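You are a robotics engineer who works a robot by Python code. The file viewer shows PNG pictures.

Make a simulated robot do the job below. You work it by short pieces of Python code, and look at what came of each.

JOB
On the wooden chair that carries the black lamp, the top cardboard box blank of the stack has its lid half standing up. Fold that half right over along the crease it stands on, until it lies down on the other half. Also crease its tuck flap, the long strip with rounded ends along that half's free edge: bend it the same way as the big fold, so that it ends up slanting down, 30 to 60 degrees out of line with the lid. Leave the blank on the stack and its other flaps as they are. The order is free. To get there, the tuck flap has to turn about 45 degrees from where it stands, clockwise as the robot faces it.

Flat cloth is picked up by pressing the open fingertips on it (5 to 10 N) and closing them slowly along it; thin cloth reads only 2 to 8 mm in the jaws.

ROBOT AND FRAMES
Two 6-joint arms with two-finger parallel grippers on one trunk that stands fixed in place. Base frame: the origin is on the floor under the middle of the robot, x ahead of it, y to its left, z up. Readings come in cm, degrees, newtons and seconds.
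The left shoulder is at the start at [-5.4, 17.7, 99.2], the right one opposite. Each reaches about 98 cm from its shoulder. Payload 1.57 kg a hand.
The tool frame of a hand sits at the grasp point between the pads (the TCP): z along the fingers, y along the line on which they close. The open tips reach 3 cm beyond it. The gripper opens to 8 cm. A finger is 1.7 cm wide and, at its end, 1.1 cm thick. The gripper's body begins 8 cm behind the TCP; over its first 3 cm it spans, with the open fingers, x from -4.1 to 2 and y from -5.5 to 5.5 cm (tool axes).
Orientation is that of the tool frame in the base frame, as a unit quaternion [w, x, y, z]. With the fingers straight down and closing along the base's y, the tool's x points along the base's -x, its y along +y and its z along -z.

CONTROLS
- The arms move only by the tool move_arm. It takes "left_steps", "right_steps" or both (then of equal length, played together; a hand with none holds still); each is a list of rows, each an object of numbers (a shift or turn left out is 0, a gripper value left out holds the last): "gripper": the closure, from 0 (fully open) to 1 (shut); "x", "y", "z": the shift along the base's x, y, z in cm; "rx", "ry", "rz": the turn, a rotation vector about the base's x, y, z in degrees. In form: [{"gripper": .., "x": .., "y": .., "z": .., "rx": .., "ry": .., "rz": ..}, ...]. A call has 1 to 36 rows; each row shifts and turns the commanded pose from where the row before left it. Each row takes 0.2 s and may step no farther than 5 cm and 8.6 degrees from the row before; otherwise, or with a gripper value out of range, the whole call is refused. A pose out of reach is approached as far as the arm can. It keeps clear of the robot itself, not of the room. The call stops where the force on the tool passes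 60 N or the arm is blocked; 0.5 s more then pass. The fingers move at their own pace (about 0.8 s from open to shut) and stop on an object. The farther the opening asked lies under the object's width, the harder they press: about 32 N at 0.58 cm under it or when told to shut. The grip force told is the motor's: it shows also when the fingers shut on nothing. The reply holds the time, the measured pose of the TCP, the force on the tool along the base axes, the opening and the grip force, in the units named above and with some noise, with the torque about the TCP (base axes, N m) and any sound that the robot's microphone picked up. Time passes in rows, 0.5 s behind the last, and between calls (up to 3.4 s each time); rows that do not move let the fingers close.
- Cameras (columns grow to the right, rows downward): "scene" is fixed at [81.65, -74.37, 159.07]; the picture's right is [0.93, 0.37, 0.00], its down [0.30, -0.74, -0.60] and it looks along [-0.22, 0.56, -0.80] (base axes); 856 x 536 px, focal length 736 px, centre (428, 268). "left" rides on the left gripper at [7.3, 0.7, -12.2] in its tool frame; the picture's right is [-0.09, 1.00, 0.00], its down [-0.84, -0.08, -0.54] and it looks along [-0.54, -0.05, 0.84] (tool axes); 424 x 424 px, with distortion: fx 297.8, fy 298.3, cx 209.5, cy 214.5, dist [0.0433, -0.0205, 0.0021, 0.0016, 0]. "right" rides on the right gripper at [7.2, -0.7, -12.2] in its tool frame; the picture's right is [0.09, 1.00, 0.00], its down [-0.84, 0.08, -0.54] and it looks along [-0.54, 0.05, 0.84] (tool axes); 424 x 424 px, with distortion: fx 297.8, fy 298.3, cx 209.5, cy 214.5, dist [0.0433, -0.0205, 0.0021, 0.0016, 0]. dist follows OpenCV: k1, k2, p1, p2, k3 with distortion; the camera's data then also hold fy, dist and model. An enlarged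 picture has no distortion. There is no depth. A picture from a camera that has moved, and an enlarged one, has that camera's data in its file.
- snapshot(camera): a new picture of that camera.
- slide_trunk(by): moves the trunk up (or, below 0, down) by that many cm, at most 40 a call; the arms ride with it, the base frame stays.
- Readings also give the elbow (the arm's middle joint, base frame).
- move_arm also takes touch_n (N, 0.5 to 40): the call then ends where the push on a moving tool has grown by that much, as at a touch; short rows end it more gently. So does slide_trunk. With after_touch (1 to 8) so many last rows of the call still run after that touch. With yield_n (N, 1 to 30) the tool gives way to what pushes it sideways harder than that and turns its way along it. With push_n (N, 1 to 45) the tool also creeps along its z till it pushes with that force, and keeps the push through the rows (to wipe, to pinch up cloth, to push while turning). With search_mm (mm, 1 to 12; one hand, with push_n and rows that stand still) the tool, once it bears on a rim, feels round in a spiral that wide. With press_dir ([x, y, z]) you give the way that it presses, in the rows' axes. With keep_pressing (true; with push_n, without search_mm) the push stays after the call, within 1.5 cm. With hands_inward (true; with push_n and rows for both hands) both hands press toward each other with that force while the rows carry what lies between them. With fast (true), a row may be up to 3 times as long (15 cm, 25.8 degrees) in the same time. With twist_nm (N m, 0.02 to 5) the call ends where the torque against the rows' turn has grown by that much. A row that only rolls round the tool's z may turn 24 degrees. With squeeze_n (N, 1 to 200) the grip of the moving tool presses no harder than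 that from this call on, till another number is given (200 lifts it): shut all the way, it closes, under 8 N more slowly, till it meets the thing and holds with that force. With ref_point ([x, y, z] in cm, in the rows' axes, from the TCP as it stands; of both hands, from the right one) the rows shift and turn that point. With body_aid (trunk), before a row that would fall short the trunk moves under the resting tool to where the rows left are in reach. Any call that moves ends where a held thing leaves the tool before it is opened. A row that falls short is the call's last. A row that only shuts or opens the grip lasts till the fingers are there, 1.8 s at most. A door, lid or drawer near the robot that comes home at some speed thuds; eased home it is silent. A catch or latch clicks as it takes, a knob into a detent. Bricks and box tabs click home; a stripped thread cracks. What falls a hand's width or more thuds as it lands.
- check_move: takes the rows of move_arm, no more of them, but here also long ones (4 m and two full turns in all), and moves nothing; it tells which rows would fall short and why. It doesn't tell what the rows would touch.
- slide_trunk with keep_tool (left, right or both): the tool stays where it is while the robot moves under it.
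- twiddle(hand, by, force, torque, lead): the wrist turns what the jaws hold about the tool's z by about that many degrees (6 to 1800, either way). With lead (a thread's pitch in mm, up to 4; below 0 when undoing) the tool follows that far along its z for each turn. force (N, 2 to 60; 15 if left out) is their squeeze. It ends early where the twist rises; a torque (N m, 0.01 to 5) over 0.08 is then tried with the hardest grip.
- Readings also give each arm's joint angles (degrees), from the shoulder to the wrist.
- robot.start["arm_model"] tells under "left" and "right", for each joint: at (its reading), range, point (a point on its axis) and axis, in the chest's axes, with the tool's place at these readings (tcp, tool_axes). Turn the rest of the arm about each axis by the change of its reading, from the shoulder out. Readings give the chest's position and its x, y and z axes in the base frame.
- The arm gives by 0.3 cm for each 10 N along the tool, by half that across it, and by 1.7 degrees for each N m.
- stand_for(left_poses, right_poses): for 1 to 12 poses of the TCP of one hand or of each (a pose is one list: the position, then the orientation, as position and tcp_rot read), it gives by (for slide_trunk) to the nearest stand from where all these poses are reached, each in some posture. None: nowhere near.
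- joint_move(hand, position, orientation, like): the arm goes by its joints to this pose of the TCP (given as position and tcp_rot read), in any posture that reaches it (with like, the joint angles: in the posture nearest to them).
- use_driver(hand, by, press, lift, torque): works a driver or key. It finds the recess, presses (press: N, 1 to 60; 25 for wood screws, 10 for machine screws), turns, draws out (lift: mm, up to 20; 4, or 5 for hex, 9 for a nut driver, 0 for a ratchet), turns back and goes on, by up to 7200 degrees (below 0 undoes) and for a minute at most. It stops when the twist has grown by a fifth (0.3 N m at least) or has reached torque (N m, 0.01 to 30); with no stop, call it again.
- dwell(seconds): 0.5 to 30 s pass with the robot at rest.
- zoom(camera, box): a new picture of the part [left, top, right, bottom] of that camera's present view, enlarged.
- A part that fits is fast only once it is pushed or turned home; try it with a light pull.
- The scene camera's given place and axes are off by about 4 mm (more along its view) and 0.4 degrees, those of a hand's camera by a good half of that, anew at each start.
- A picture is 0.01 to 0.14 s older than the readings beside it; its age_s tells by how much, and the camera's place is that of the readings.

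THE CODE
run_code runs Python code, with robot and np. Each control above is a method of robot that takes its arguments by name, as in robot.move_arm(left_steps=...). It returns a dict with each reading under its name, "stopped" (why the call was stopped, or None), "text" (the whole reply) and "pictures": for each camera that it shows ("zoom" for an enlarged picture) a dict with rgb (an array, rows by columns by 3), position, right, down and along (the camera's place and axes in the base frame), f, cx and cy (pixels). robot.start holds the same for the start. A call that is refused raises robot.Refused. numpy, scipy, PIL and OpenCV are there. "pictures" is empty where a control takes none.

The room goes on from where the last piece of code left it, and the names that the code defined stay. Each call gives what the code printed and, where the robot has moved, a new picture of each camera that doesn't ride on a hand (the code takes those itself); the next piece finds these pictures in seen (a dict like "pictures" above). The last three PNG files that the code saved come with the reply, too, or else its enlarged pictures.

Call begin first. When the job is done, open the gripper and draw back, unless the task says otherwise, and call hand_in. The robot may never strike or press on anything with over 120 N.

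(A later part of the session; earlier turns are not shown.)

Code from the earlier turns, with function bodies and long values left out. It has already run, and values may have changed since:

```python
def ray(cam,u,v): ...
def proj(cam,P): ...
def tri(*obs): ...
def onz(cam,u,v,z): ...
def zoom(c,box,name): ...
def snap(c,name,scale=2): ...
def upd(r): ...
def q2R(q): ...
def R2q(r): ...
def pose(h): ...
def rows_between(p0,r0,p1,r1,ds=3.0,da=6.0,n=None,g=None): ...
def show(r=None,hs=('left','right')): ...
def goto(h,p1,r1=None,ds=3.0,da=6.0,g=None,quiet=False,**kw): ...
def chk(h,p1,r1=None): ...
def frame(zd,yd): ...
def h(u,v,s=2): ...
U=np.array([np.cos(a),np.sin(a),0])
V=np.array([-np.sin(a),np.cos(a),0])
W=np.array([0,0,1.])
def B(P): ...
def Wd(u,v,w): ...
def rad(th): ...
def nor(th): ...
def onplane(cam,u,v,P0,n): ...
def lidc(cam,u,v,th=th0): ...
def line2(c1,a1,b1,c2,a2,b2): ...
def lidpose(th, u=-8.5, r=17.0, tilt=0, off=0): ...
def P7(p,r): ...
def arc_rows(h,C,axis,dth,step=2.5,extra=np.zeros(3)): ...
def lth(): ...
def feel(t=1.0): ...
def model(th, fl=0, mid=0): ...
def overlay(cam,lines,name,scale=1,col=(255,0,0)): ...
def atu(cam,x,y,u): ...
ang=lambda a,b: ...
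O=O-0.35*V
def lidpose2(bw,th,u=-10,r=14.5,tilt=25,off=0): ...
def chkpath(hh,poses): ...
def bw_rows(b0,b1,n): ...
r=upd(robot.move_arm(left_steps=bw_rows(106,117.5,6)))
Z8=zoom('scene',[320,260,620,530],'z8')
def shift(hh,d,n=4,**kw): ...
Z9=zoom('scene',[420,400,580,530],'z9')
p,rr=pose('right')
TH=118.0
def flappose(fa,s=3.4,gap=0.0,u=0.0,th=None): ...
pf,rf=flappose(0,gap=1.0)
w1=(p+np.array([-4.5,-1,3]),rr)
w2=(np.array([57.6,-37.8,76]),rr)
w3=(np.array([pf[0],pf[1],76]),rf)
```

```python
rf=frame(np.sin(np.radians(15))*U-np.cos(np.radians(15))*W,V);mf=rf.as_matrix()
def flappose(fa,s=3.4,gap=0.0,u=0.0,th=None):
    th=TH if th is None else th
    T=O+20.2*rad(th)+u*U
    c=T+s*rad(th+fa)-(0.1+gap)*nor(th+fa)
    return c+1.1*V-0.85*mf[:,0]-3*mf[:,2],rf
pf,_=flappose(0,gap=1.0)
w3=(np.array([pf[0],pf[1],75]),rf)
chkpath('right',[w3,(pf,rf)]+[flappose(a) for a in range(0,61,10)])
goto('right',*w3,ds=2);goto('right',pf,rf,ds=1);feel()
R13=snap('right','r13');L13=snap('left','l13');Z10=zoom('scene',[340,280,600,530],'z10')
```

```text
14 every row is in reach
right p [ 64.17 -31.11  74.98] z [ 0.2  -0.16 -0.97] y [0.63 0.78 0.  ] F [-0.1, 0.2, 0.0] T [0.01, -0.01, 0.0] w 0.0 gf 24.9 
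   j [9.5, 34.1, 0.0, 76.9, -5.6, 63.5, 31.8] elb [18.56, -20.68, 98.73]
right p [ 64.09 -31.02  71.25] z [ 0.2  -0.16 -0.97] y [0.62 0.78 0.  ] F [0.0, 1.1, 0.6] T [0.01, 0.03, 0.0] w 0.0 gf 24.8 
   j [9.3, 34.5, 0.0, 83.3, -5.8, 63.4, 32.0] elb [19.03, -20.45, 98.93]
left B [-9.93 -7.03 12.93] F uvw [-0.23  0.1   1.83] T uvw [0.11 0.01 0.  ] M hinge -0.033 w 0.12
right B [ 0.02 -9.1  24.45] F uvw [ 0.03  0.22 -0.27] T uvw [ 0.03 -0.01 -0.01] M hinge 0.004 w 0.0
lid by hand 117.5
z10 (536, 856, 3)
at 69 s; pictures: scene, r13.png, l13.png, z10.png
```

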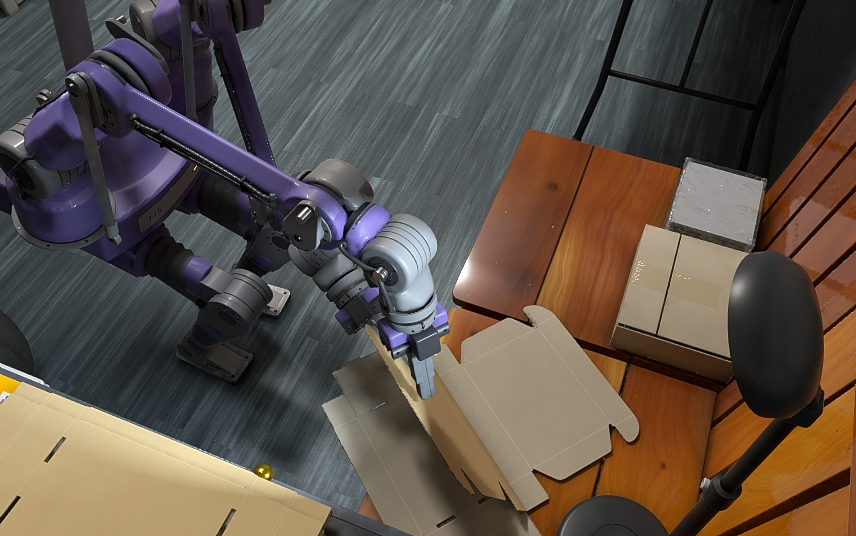

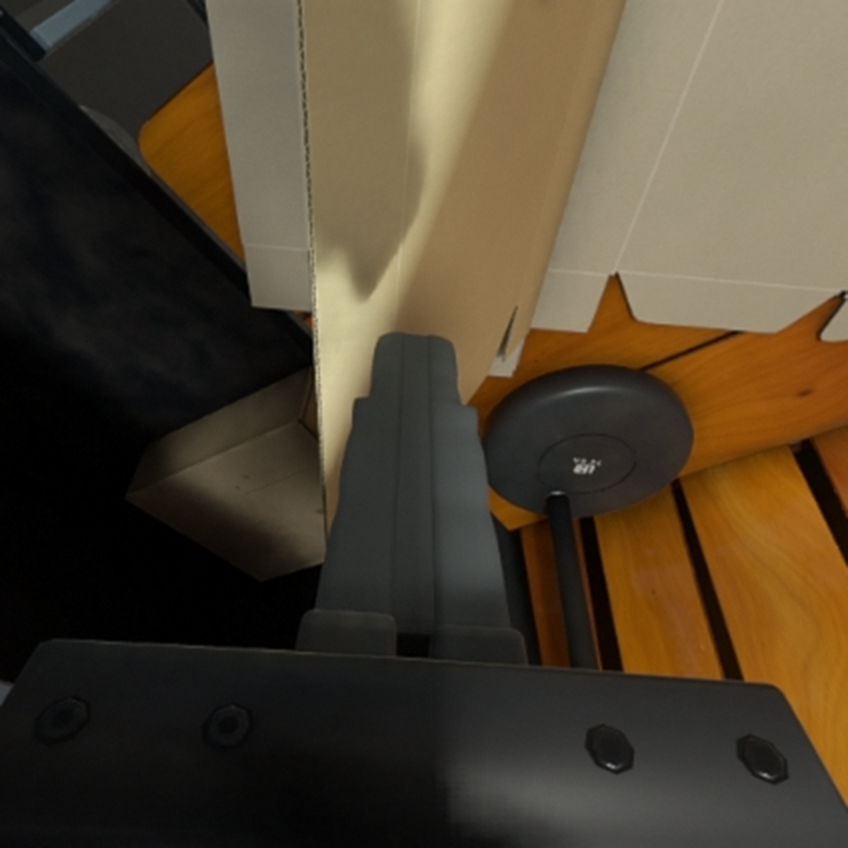

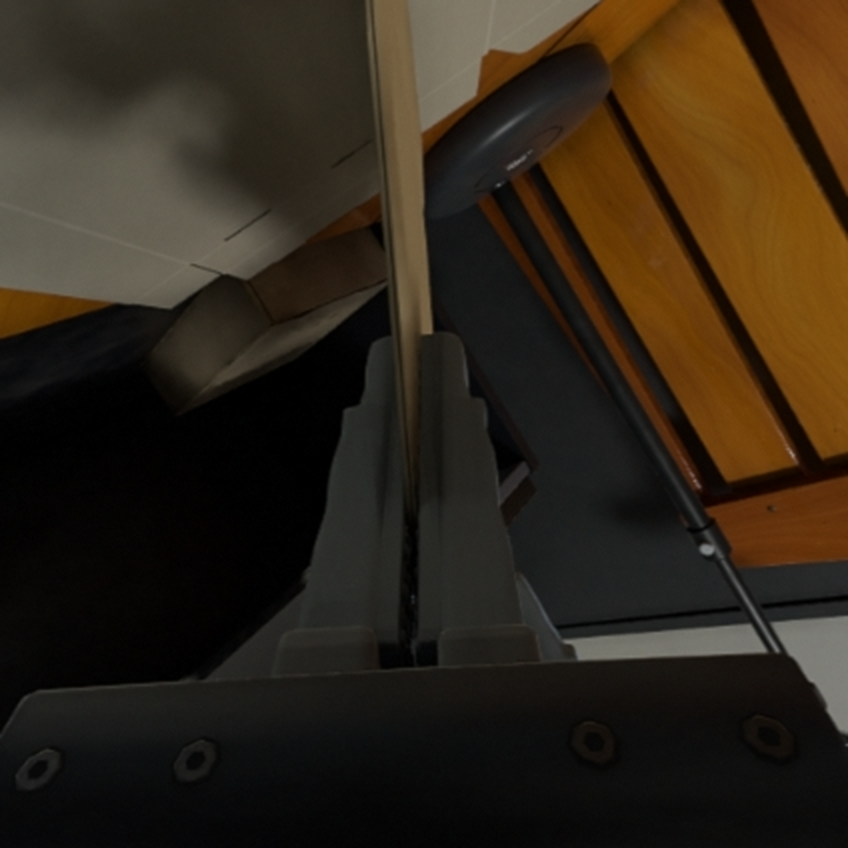

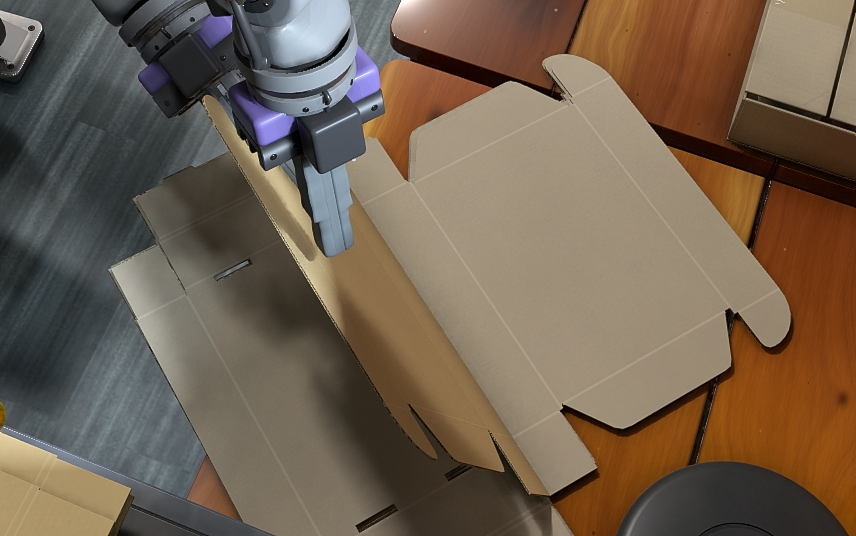

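```python
def path(hh,poses,ds=0.4,da=3,**kw):
    p0,r0=pose(hh);rows=[]
    for p1,r1 in poses:
        rows+=rows_between(p0,r0,p1,r1,ds,da);p0,r0=p1,r1
    for i in range(0,len(rows),36):
        r=upd(robot.move_arm(**{hh+'_steps':rows[i:i+36]},**kw))
        if r['stopped']:print('STOPPED',r['stopped']);break
    return r
path('right',[flappose(0)],ds=0.25);feel()
path('right',[flappose(a) for a in (5,10,15,20)],ds=0.2);feel()
R14=snap('right','r14');L14=snap('left','l14');Z11=zoom('scene',[340,280,600,530],'z11');overlay(Z11,model(118,20),'z11',2)
```

```text
left B [-9.93 -7.03 12.93] F uvw [-0.19 -0.33  1.3 ] T uvw [0.08 0.03 0.03] M hinge 0.033 w 0.12
right B [ 0.09 -9.92 24.08] F uvw [-0.16  0.18  0.16] T uvw [-0.   -0.01 -0.01] M hinge -0.061 w 0.0
lid by hand 117.6
left B [-9.9  -7.05 12.91] F uvw [ 0.54 -1.16 -0.08] T uvw [ 0.12  0.02 -0.07] M hinge 0.271 w 0.12
right B [  0.03 -10.65  23.31] F uvw [-1.05  0.76  1.02] T uvw [ 0.01  0.03 -0.03] M hinge -0.275 w 0.0
lid by hand 117.6
z11 (536, 856, 3)
at 74 s; pictures: scene, r14.png, l14.png, z11.png
```

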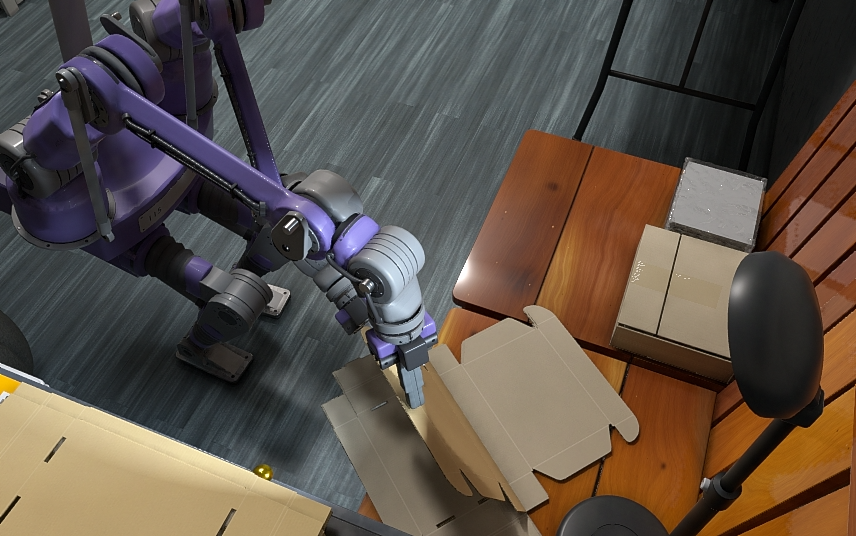

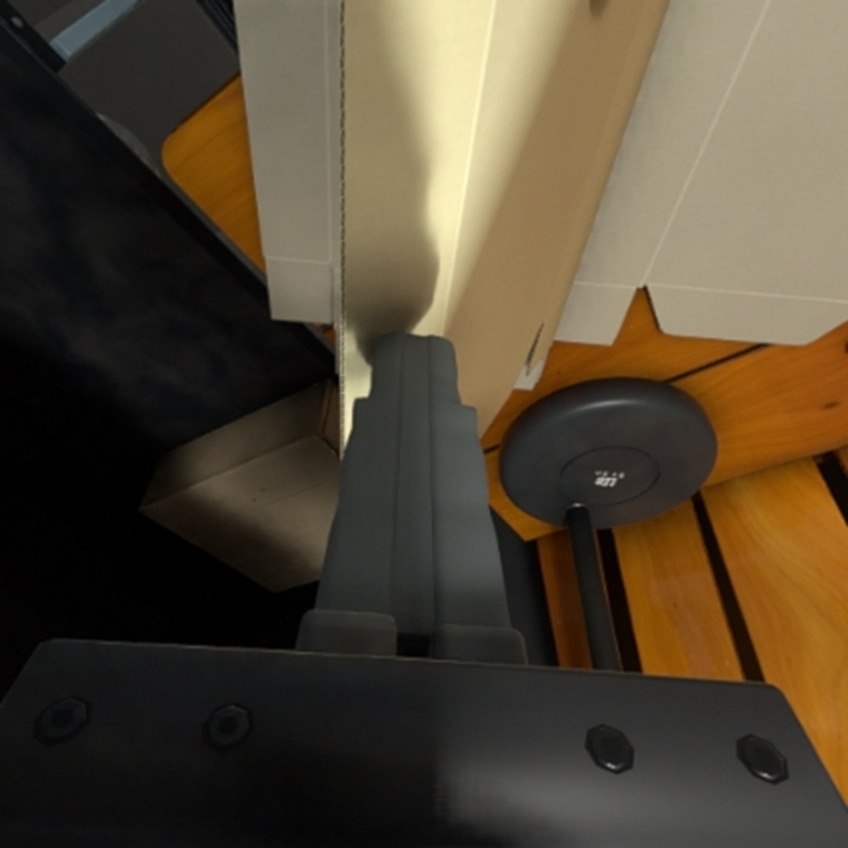

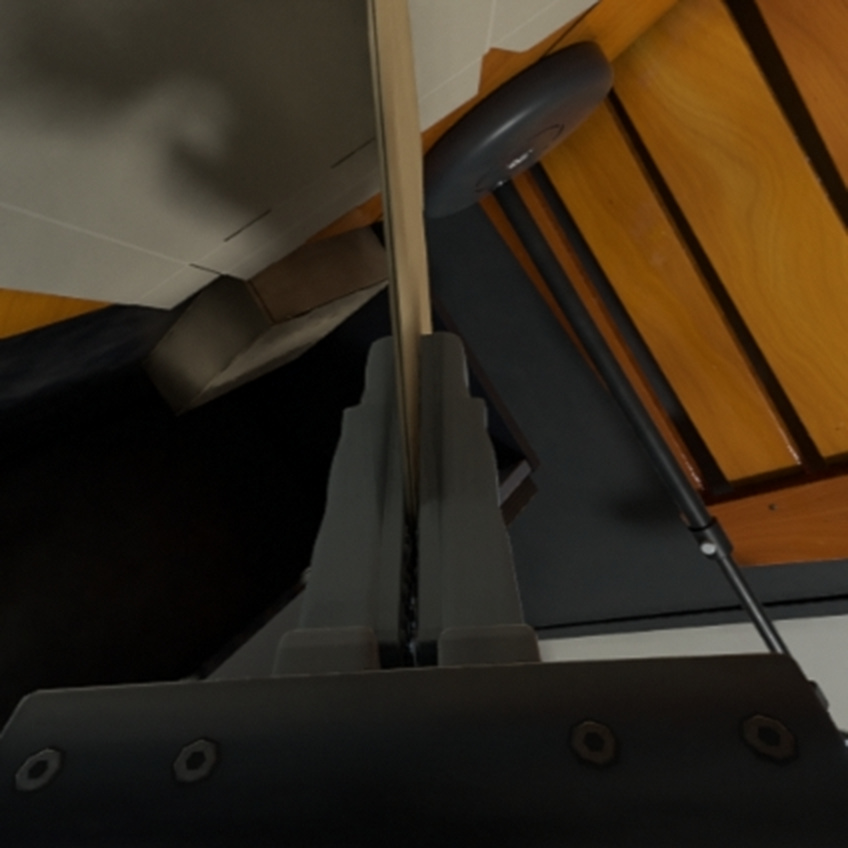

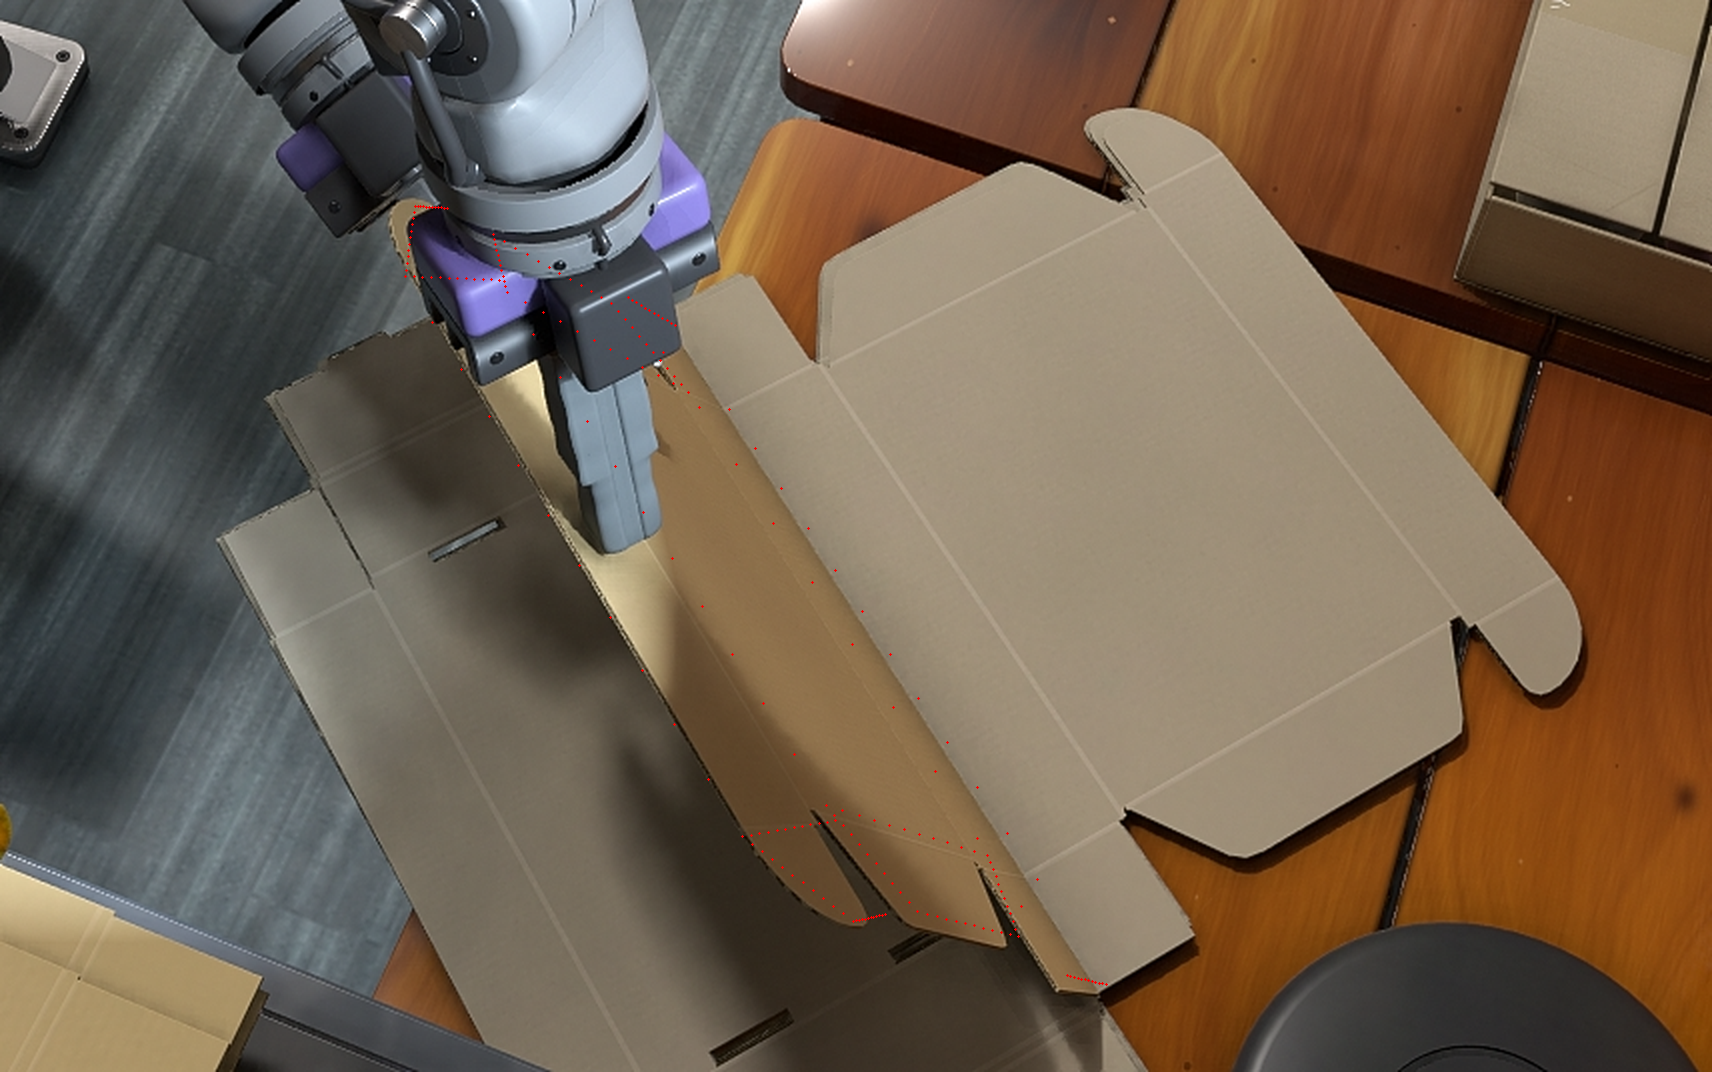

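```python
path('right',[flappose(a) for a in (25,30,35,40,45,50)],ds=0.2);feel()
Z12=zoom('scene',[400,400,560,530],'z12')
p,_=pose('right');path('right',[(p-1.5*nor(168),rf),(p+np.array([-2,-2,5]),rf)],ds=0.6);feel()
Z13=zoom('scene',[400,400,560,530],'z13');overlay(Z13,model(118.5,45),'z13',1)
R15=snap('right','r15');overlay(R15,model(118.5,45),'r15',2)
```

```text
left B [-9.9  -7.03 12.91] F uvw [ 0.16 -0.36  0.21] T uvw [ 0.12  0.04 -0.07] M hinge 0.150 w 0.12
right B [ -0.08 -11.77  21.75] F uvw [ 0.18 -0.19  1.43] T uvw [-0.02 -0.01  0.02] M hinge -0.142 w 0.0
lid by hand 117.6
z12 (536, 856, 3)
left B [-9.91 -7.02 12.92] F uvw [0.22 0.08 0.81] T uvw [ 0.12 -0.02 -0.02] M hinge 0.051 w 0.12
right B [ -0.33 -14.57  26.73] F uvw [ 0.04  0.02 -0.05] T uvw [-0.    0.02 -0.01] M hinge -0.002 w 0.0
lid by hand 117.5
z13 (536, 856, 3)
at 82 s; pictures: scene, z12.png, z13.png, r15.png
```

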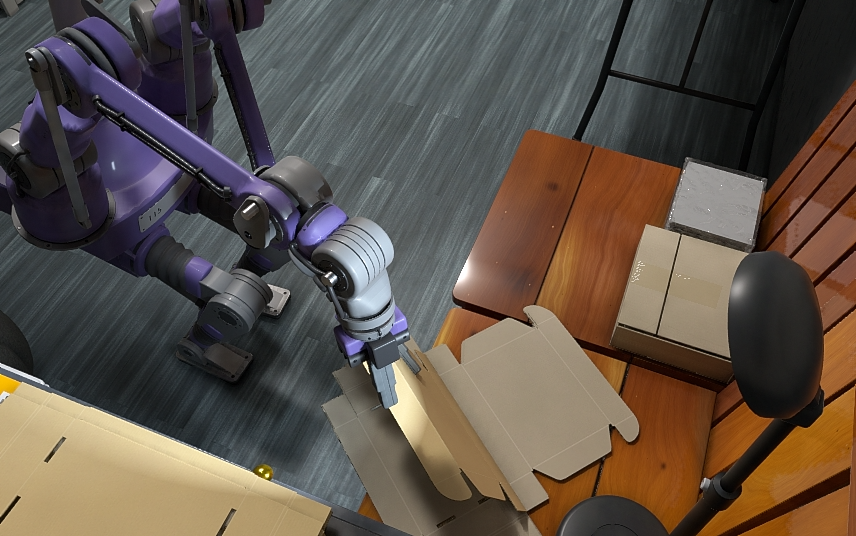

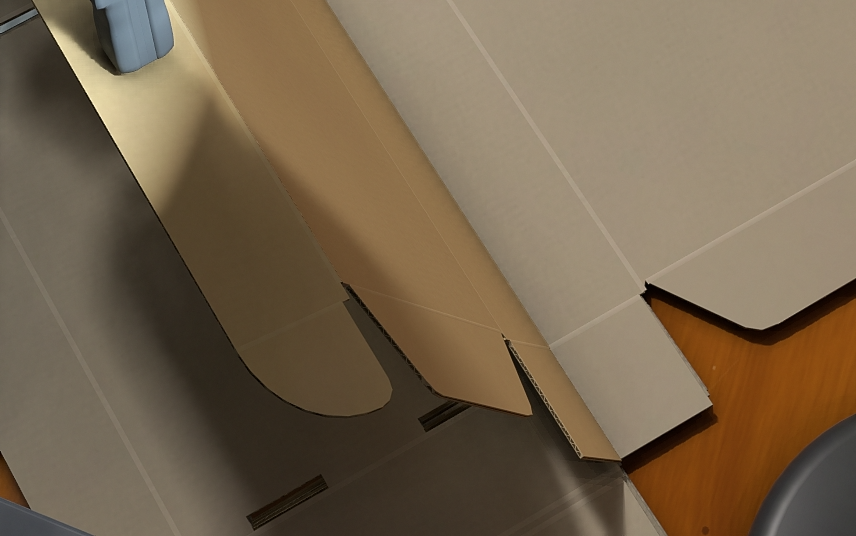

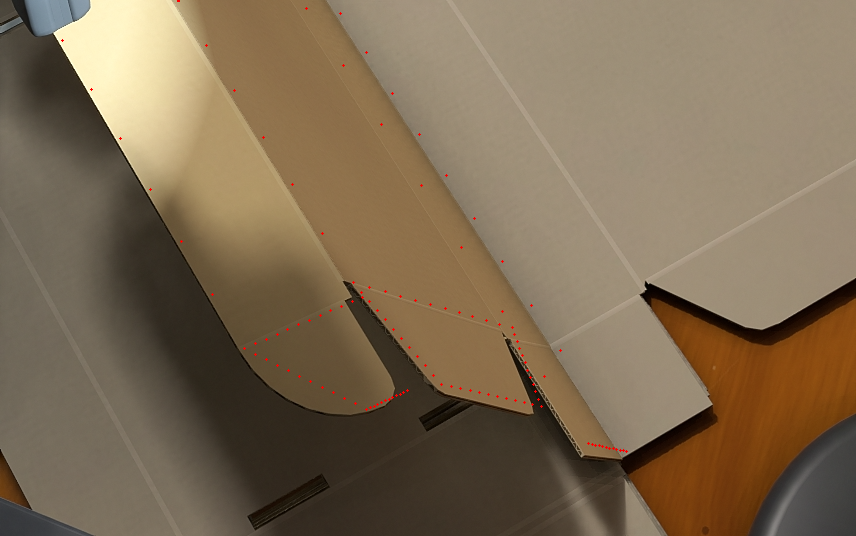

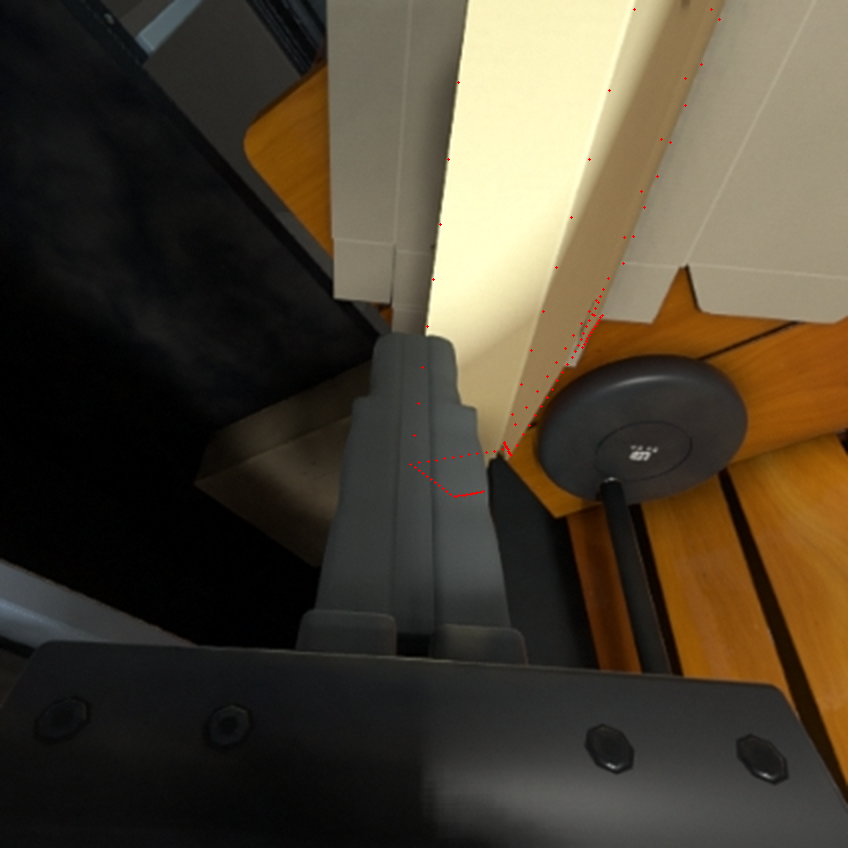

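```python
def lineang(cam,a,b):
    # angle in the v-w plane of a line (perpendicular to U) seen from pixel a to pixel b
    _,d1=ray(cam,*a);_,d2=ray(cam,*b);n=np.cross(d1,d2);d=np.cross(n,U)
    if d@(d2-d1)<0:d=-d
    return np.degrees(np.arctan2(d@W,d@V))%360
print('lid',lineang(Z13,(503,331),(345,282)),'flap',lineang(Z13,(347,299),(240,346)),'backwall',lineang(Z13,(549,347),(508,338)), lineang(Z13,(620,460),(582,456)),'flat ref',lineang(Z13,(549,347),(641,295)))
print(atu(Z13,345,282,10.6),atu(Z13,240,346,11.15),atu(Z13,347,299,11.15))
Z14=zoom('scene',[420,455,520,520],'z14')
```

```text
lid 117.78895004785134 flap 163.98476149786885 backwall 119.85359967743912 120.65608417427451 flat ref 357.8681979123304
[10.6  -9.99 18.25] [ 11.15 -14.21  19.5 ] [ 11.15 -10.25  18.36]
z14 (536, 856, 3)
at 82 s; pictures: z14.png
```

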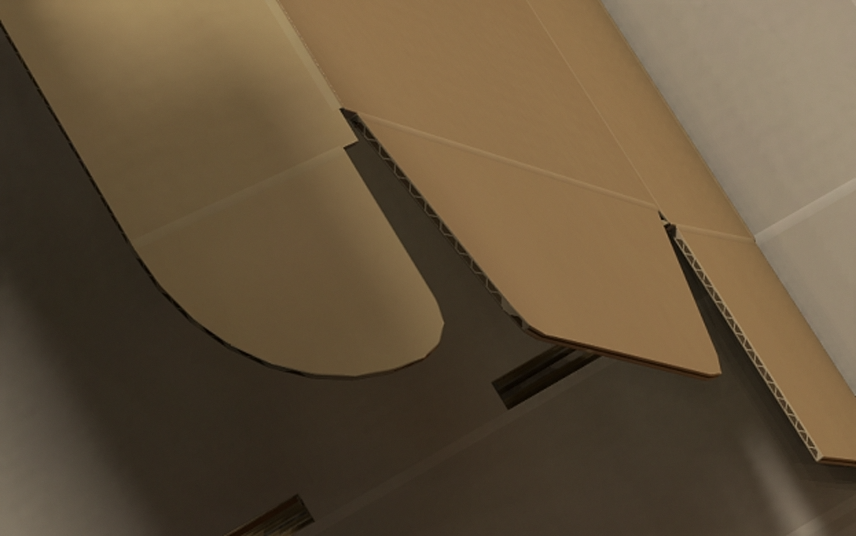

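```python
print(robot.check_move(left_steps=arc_rows('left',O,U,36))['text'])
r=upd(robot.move_arm(left_steps=arc_rows('left',O,U,17,step=1.5)));print(r['stopped']);feel();show(hs=('left',))
Z15=zoom('scene',[320,330,600,536],'z15');overlay(Z15,model(lth(),46),'z15',2)
L15=snap('left','l15')
```

```text
every row is in reach
None
left B [-10.04 -10.52  10.13] F uvw [0.01 0.34 0.53] T uvw [ 0.08 -0.13  0.06] M hinge -0.012 w 0.12
right B [ -0.33 -14.57  26.74] F uvw [ 0.04 -0.16  0.01] T uvw [-0.02  0.04  0.  ] M hinge 0.024 w 0.0
lid by hand 134.6
left p [ 55.34 -25.86  56.93] z [ 0.89 -0.34 -0.3 ] y [0.45 0.55 0.7 ] F [-0.3, -0.3, 1.1] T [-0.02, -0.15, 0.06] w 0.12 gf 31.8 
   j [-39.5, 49.6, 0.0, 139.3, -76.8, 20.4, 25.2] elb [18.6, 0.83, 92.57]
z15 (536, 856, 3)
at 86 s; pictures: scene, z15.png, l15.png
```

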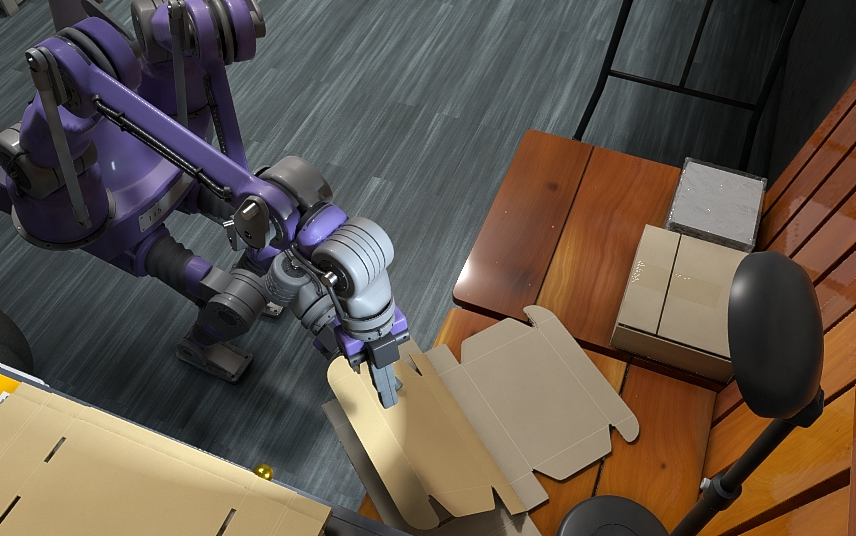

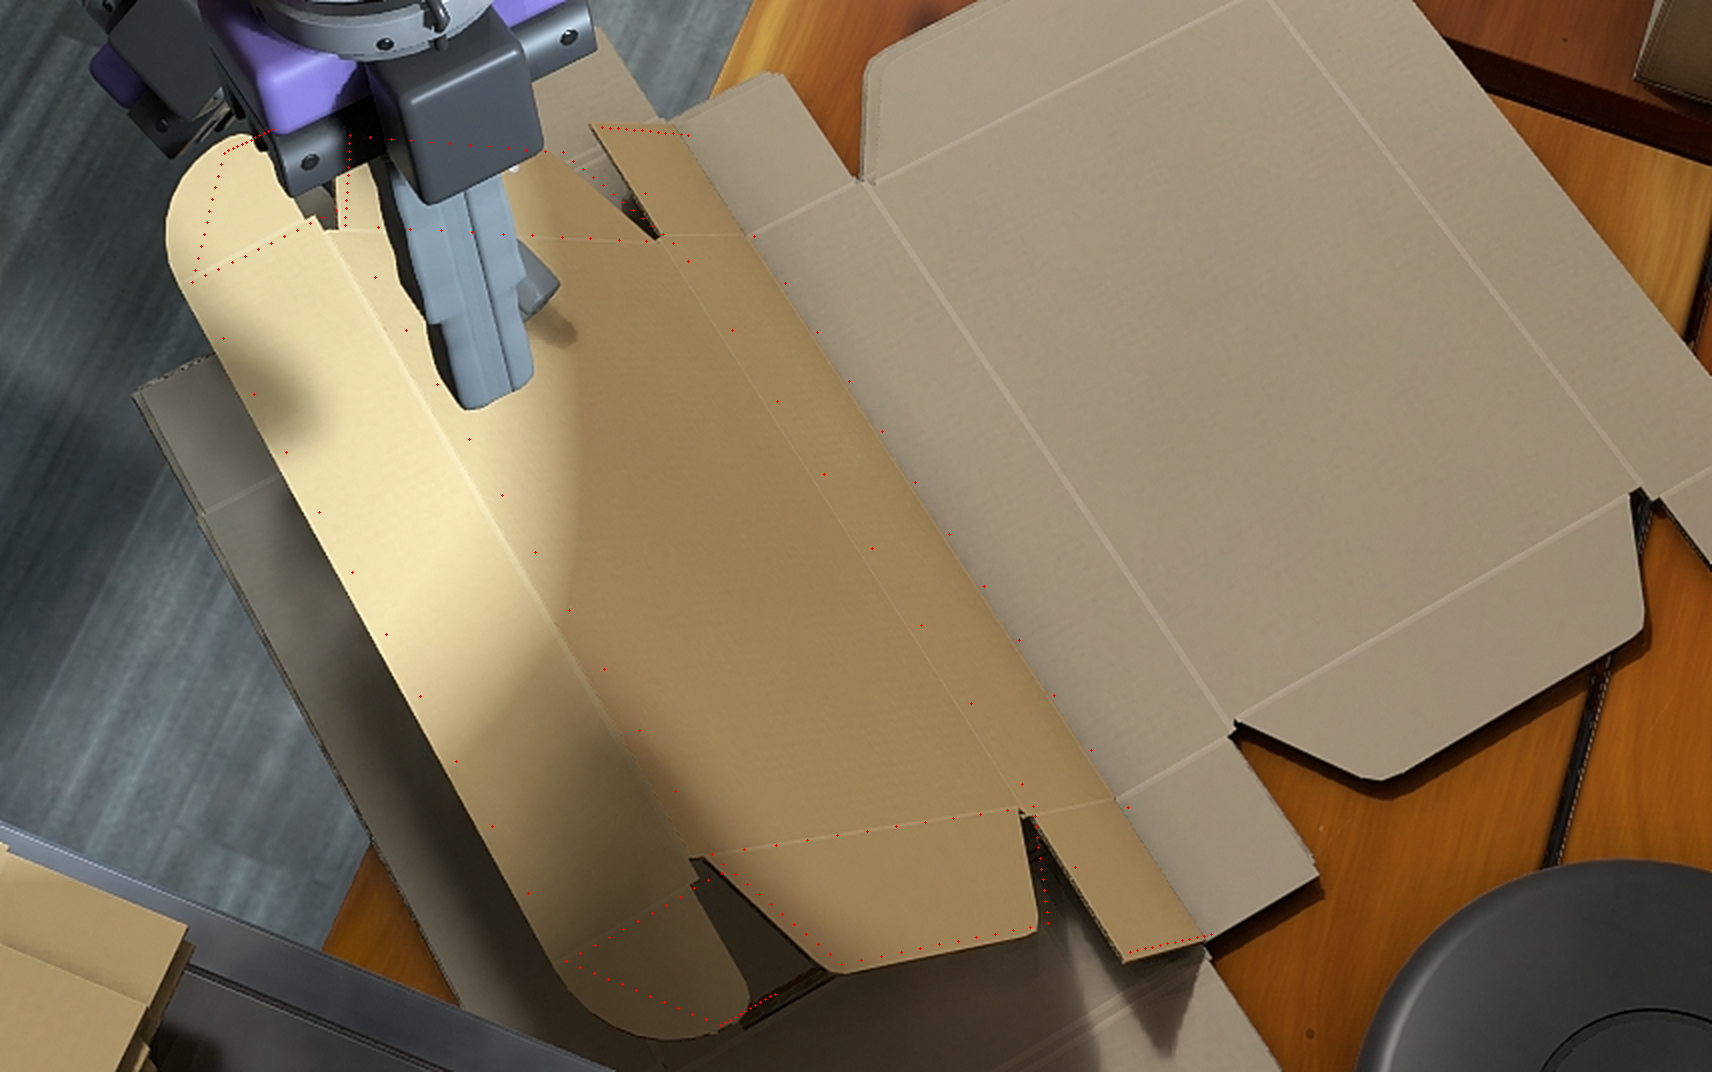

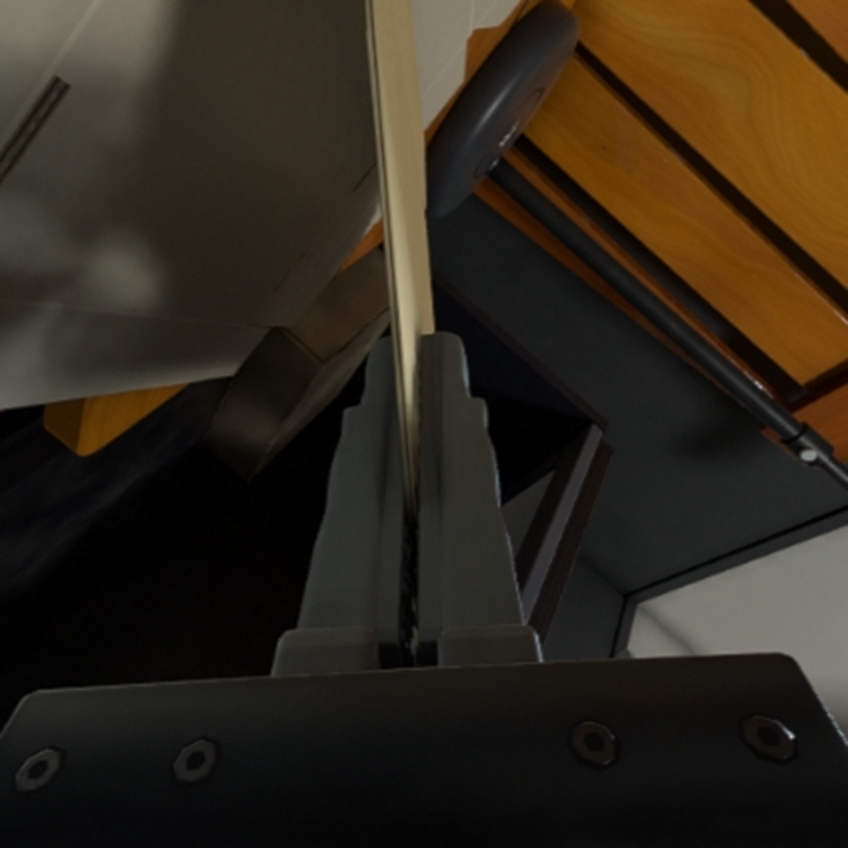

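```python
r=upd(robot.move_arm(left_steps=arc_rows('left',O,U,17,step=1.5)));print(r['stopped']);feel();show(hs=('left',))
Z16=zoom('scene',[300,330,580,536],'z16');overlay(Z16,model(lth(),46),'z16',2)
L16=snap('left','l16')
```

```text
None
left B [ -9.96 -12.97   6.7 ] F uvw [ 0.39 -0.36 -0.02] T uvw [ 0.02 -0.07 -0.06] M hinge 0.047 w 0.12
right B [ -0.33 -14.57  26.73] F uvw [ 0.07 -0.07  0.01] T uvw [ 0.03  0.05 -0.03] M hinge 0.052 w 0.0
lid by hand 151.6
left p [ 53.87 -27.82  53.5 ] z [ 0.94 -0.27 -0.2 ] y [0.3  0.37 0.88] F [-1.0, -0.3, 0.0] T [-0.03, -0.07, -0.06] w 0.12 gf 32.0 
   j [-42.8, 59.0, 0.0, 143.8, -93.4, 27.0, 25.3] elb [18.95, -2.31, 87.94]
z16 (536, 856, 3)
at 89 s; pictures: scene, z16.png, l16.png
```

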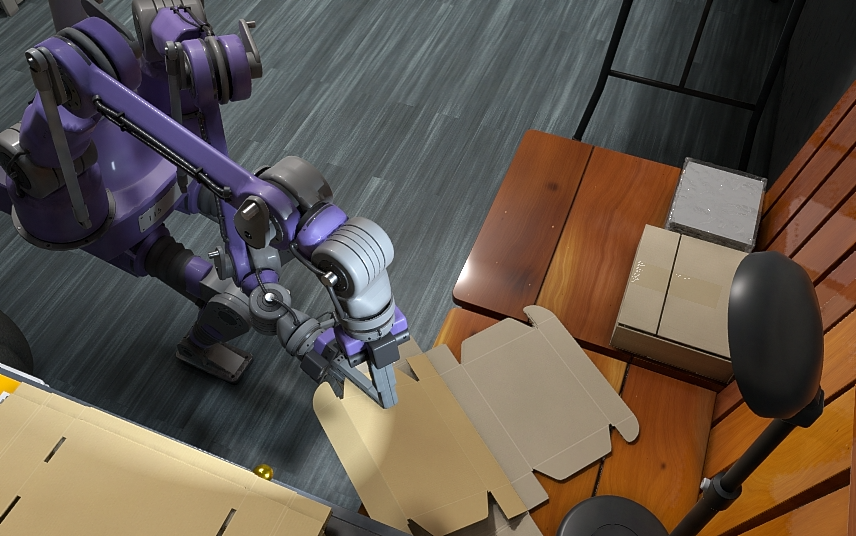

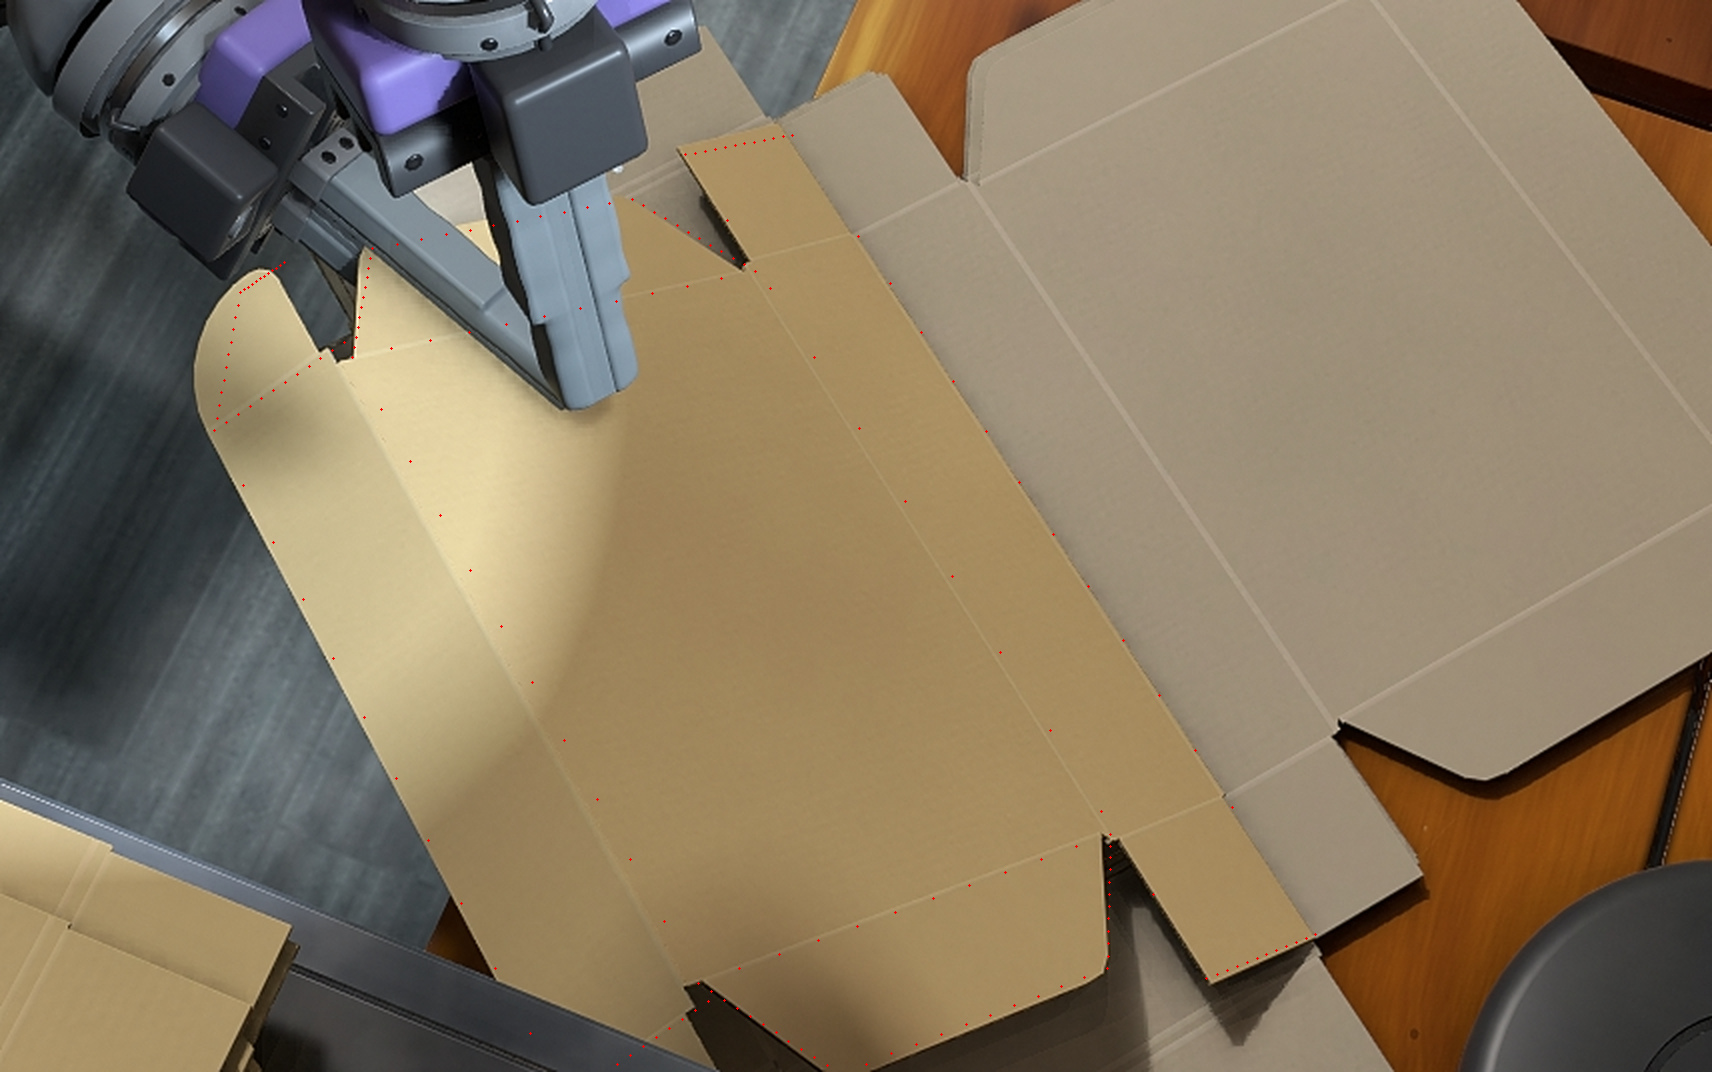

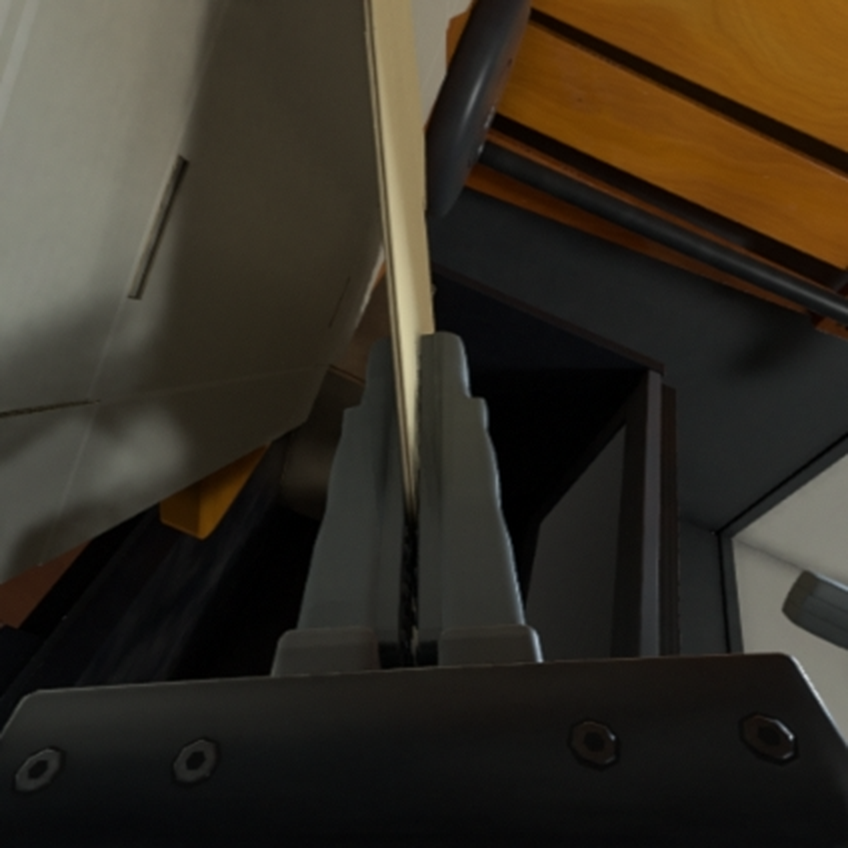

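```python
r=upd(robot.move_arm(left_steps=[dict(gripper=g) for g in (0.95,0.9,0.82,0.75,0.72,0.72,0.72)]));feel(0.6)
p,rr=pose('left');zl=rr.as_matrix()[:,2]
pv,rv=lidpose(160,u=-31,r=13.5,tilt=33);pv=pv+0.0*W
chkpath('left',[(p-11*zl,rr),(p-11*zl-8*U,rr),(pv,rv)])
goto('left',p-11*zl,rr,ds=0.8)
goto('left',p-11*zl-7*U,rr,ds=1.5,g=0.0)
goto('left',pv,rv,ds=1.5)
L17=snap('left','l17');overlay(L17,model(152,46),'l17o',2)
```

```text
left B [ -9.97 -12.96   6.7 ] F uvw [ 0.19  0.33 -0.12] T uvw [-0.02 -0.    0.01] M hinge -0.029 w 2.23
right B [ -0.32 -14.56  26.73] F uvw [ 0.08  0.14 -0.06] T uvw [-0.    0.02  0.04] M hinge -0.033 w 0.0
lid by hand 151.6
7 left hand would fall short: row 5, 6, 7 (row 5: joint 3 at its end (1 is at the shoulder); short by 3.2 cm and 0.0 degrees; no clear posture reaches the last pose from here; it does with the tool turned by [2.0, 29.0, -9.0] degrees about the base axes; with body_aid the robot looks for a place from which the rows are in reach)
left p [ 43.44 -24.86  55.79] z [ 0.94 -0.27 -0.2 ] y [0.3  0.37 0.88] F [0.7, -0.6, -0.6] T [0.06, 0.0, -0.01] w 2.23 gf 0.1 
   j [-48.8, 51.8, 0.0, 158.4, -93.0, 32.9, 24.7] elb [15.89, -2.34, 92.23]
left p [ 39.57 -21.73  55.71] z [ 0.94 -0.27 -0.2 ] y [0.3  0.37 0.88] F [-0.1, 0.1, 0.2] T [-0.01, 0.07, 0.01] w 7.96 gf 0.1 
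   j [-49.7, 50.8, 0.0, 166.9, -92.9, 33.8, 24.7] elb [15.54, -2.31, 92.64]
left p [ 39.72 -21.7   55.71] z [ 0.94 -0.27 -0.2 ] y [0.3  0.37 0.88] F [-0.1, -1.1, -0.1] T [0.0, 0.0, 0.04] w 7.96 gf 0.1 
   j [-49.6, 51.0, 0.0, 167.1, -92.9, 33.7, 24.7] elb [15.62, -2.65, 92.58]
at 97 s; pictures: scene, l17.png, l17o.png
```

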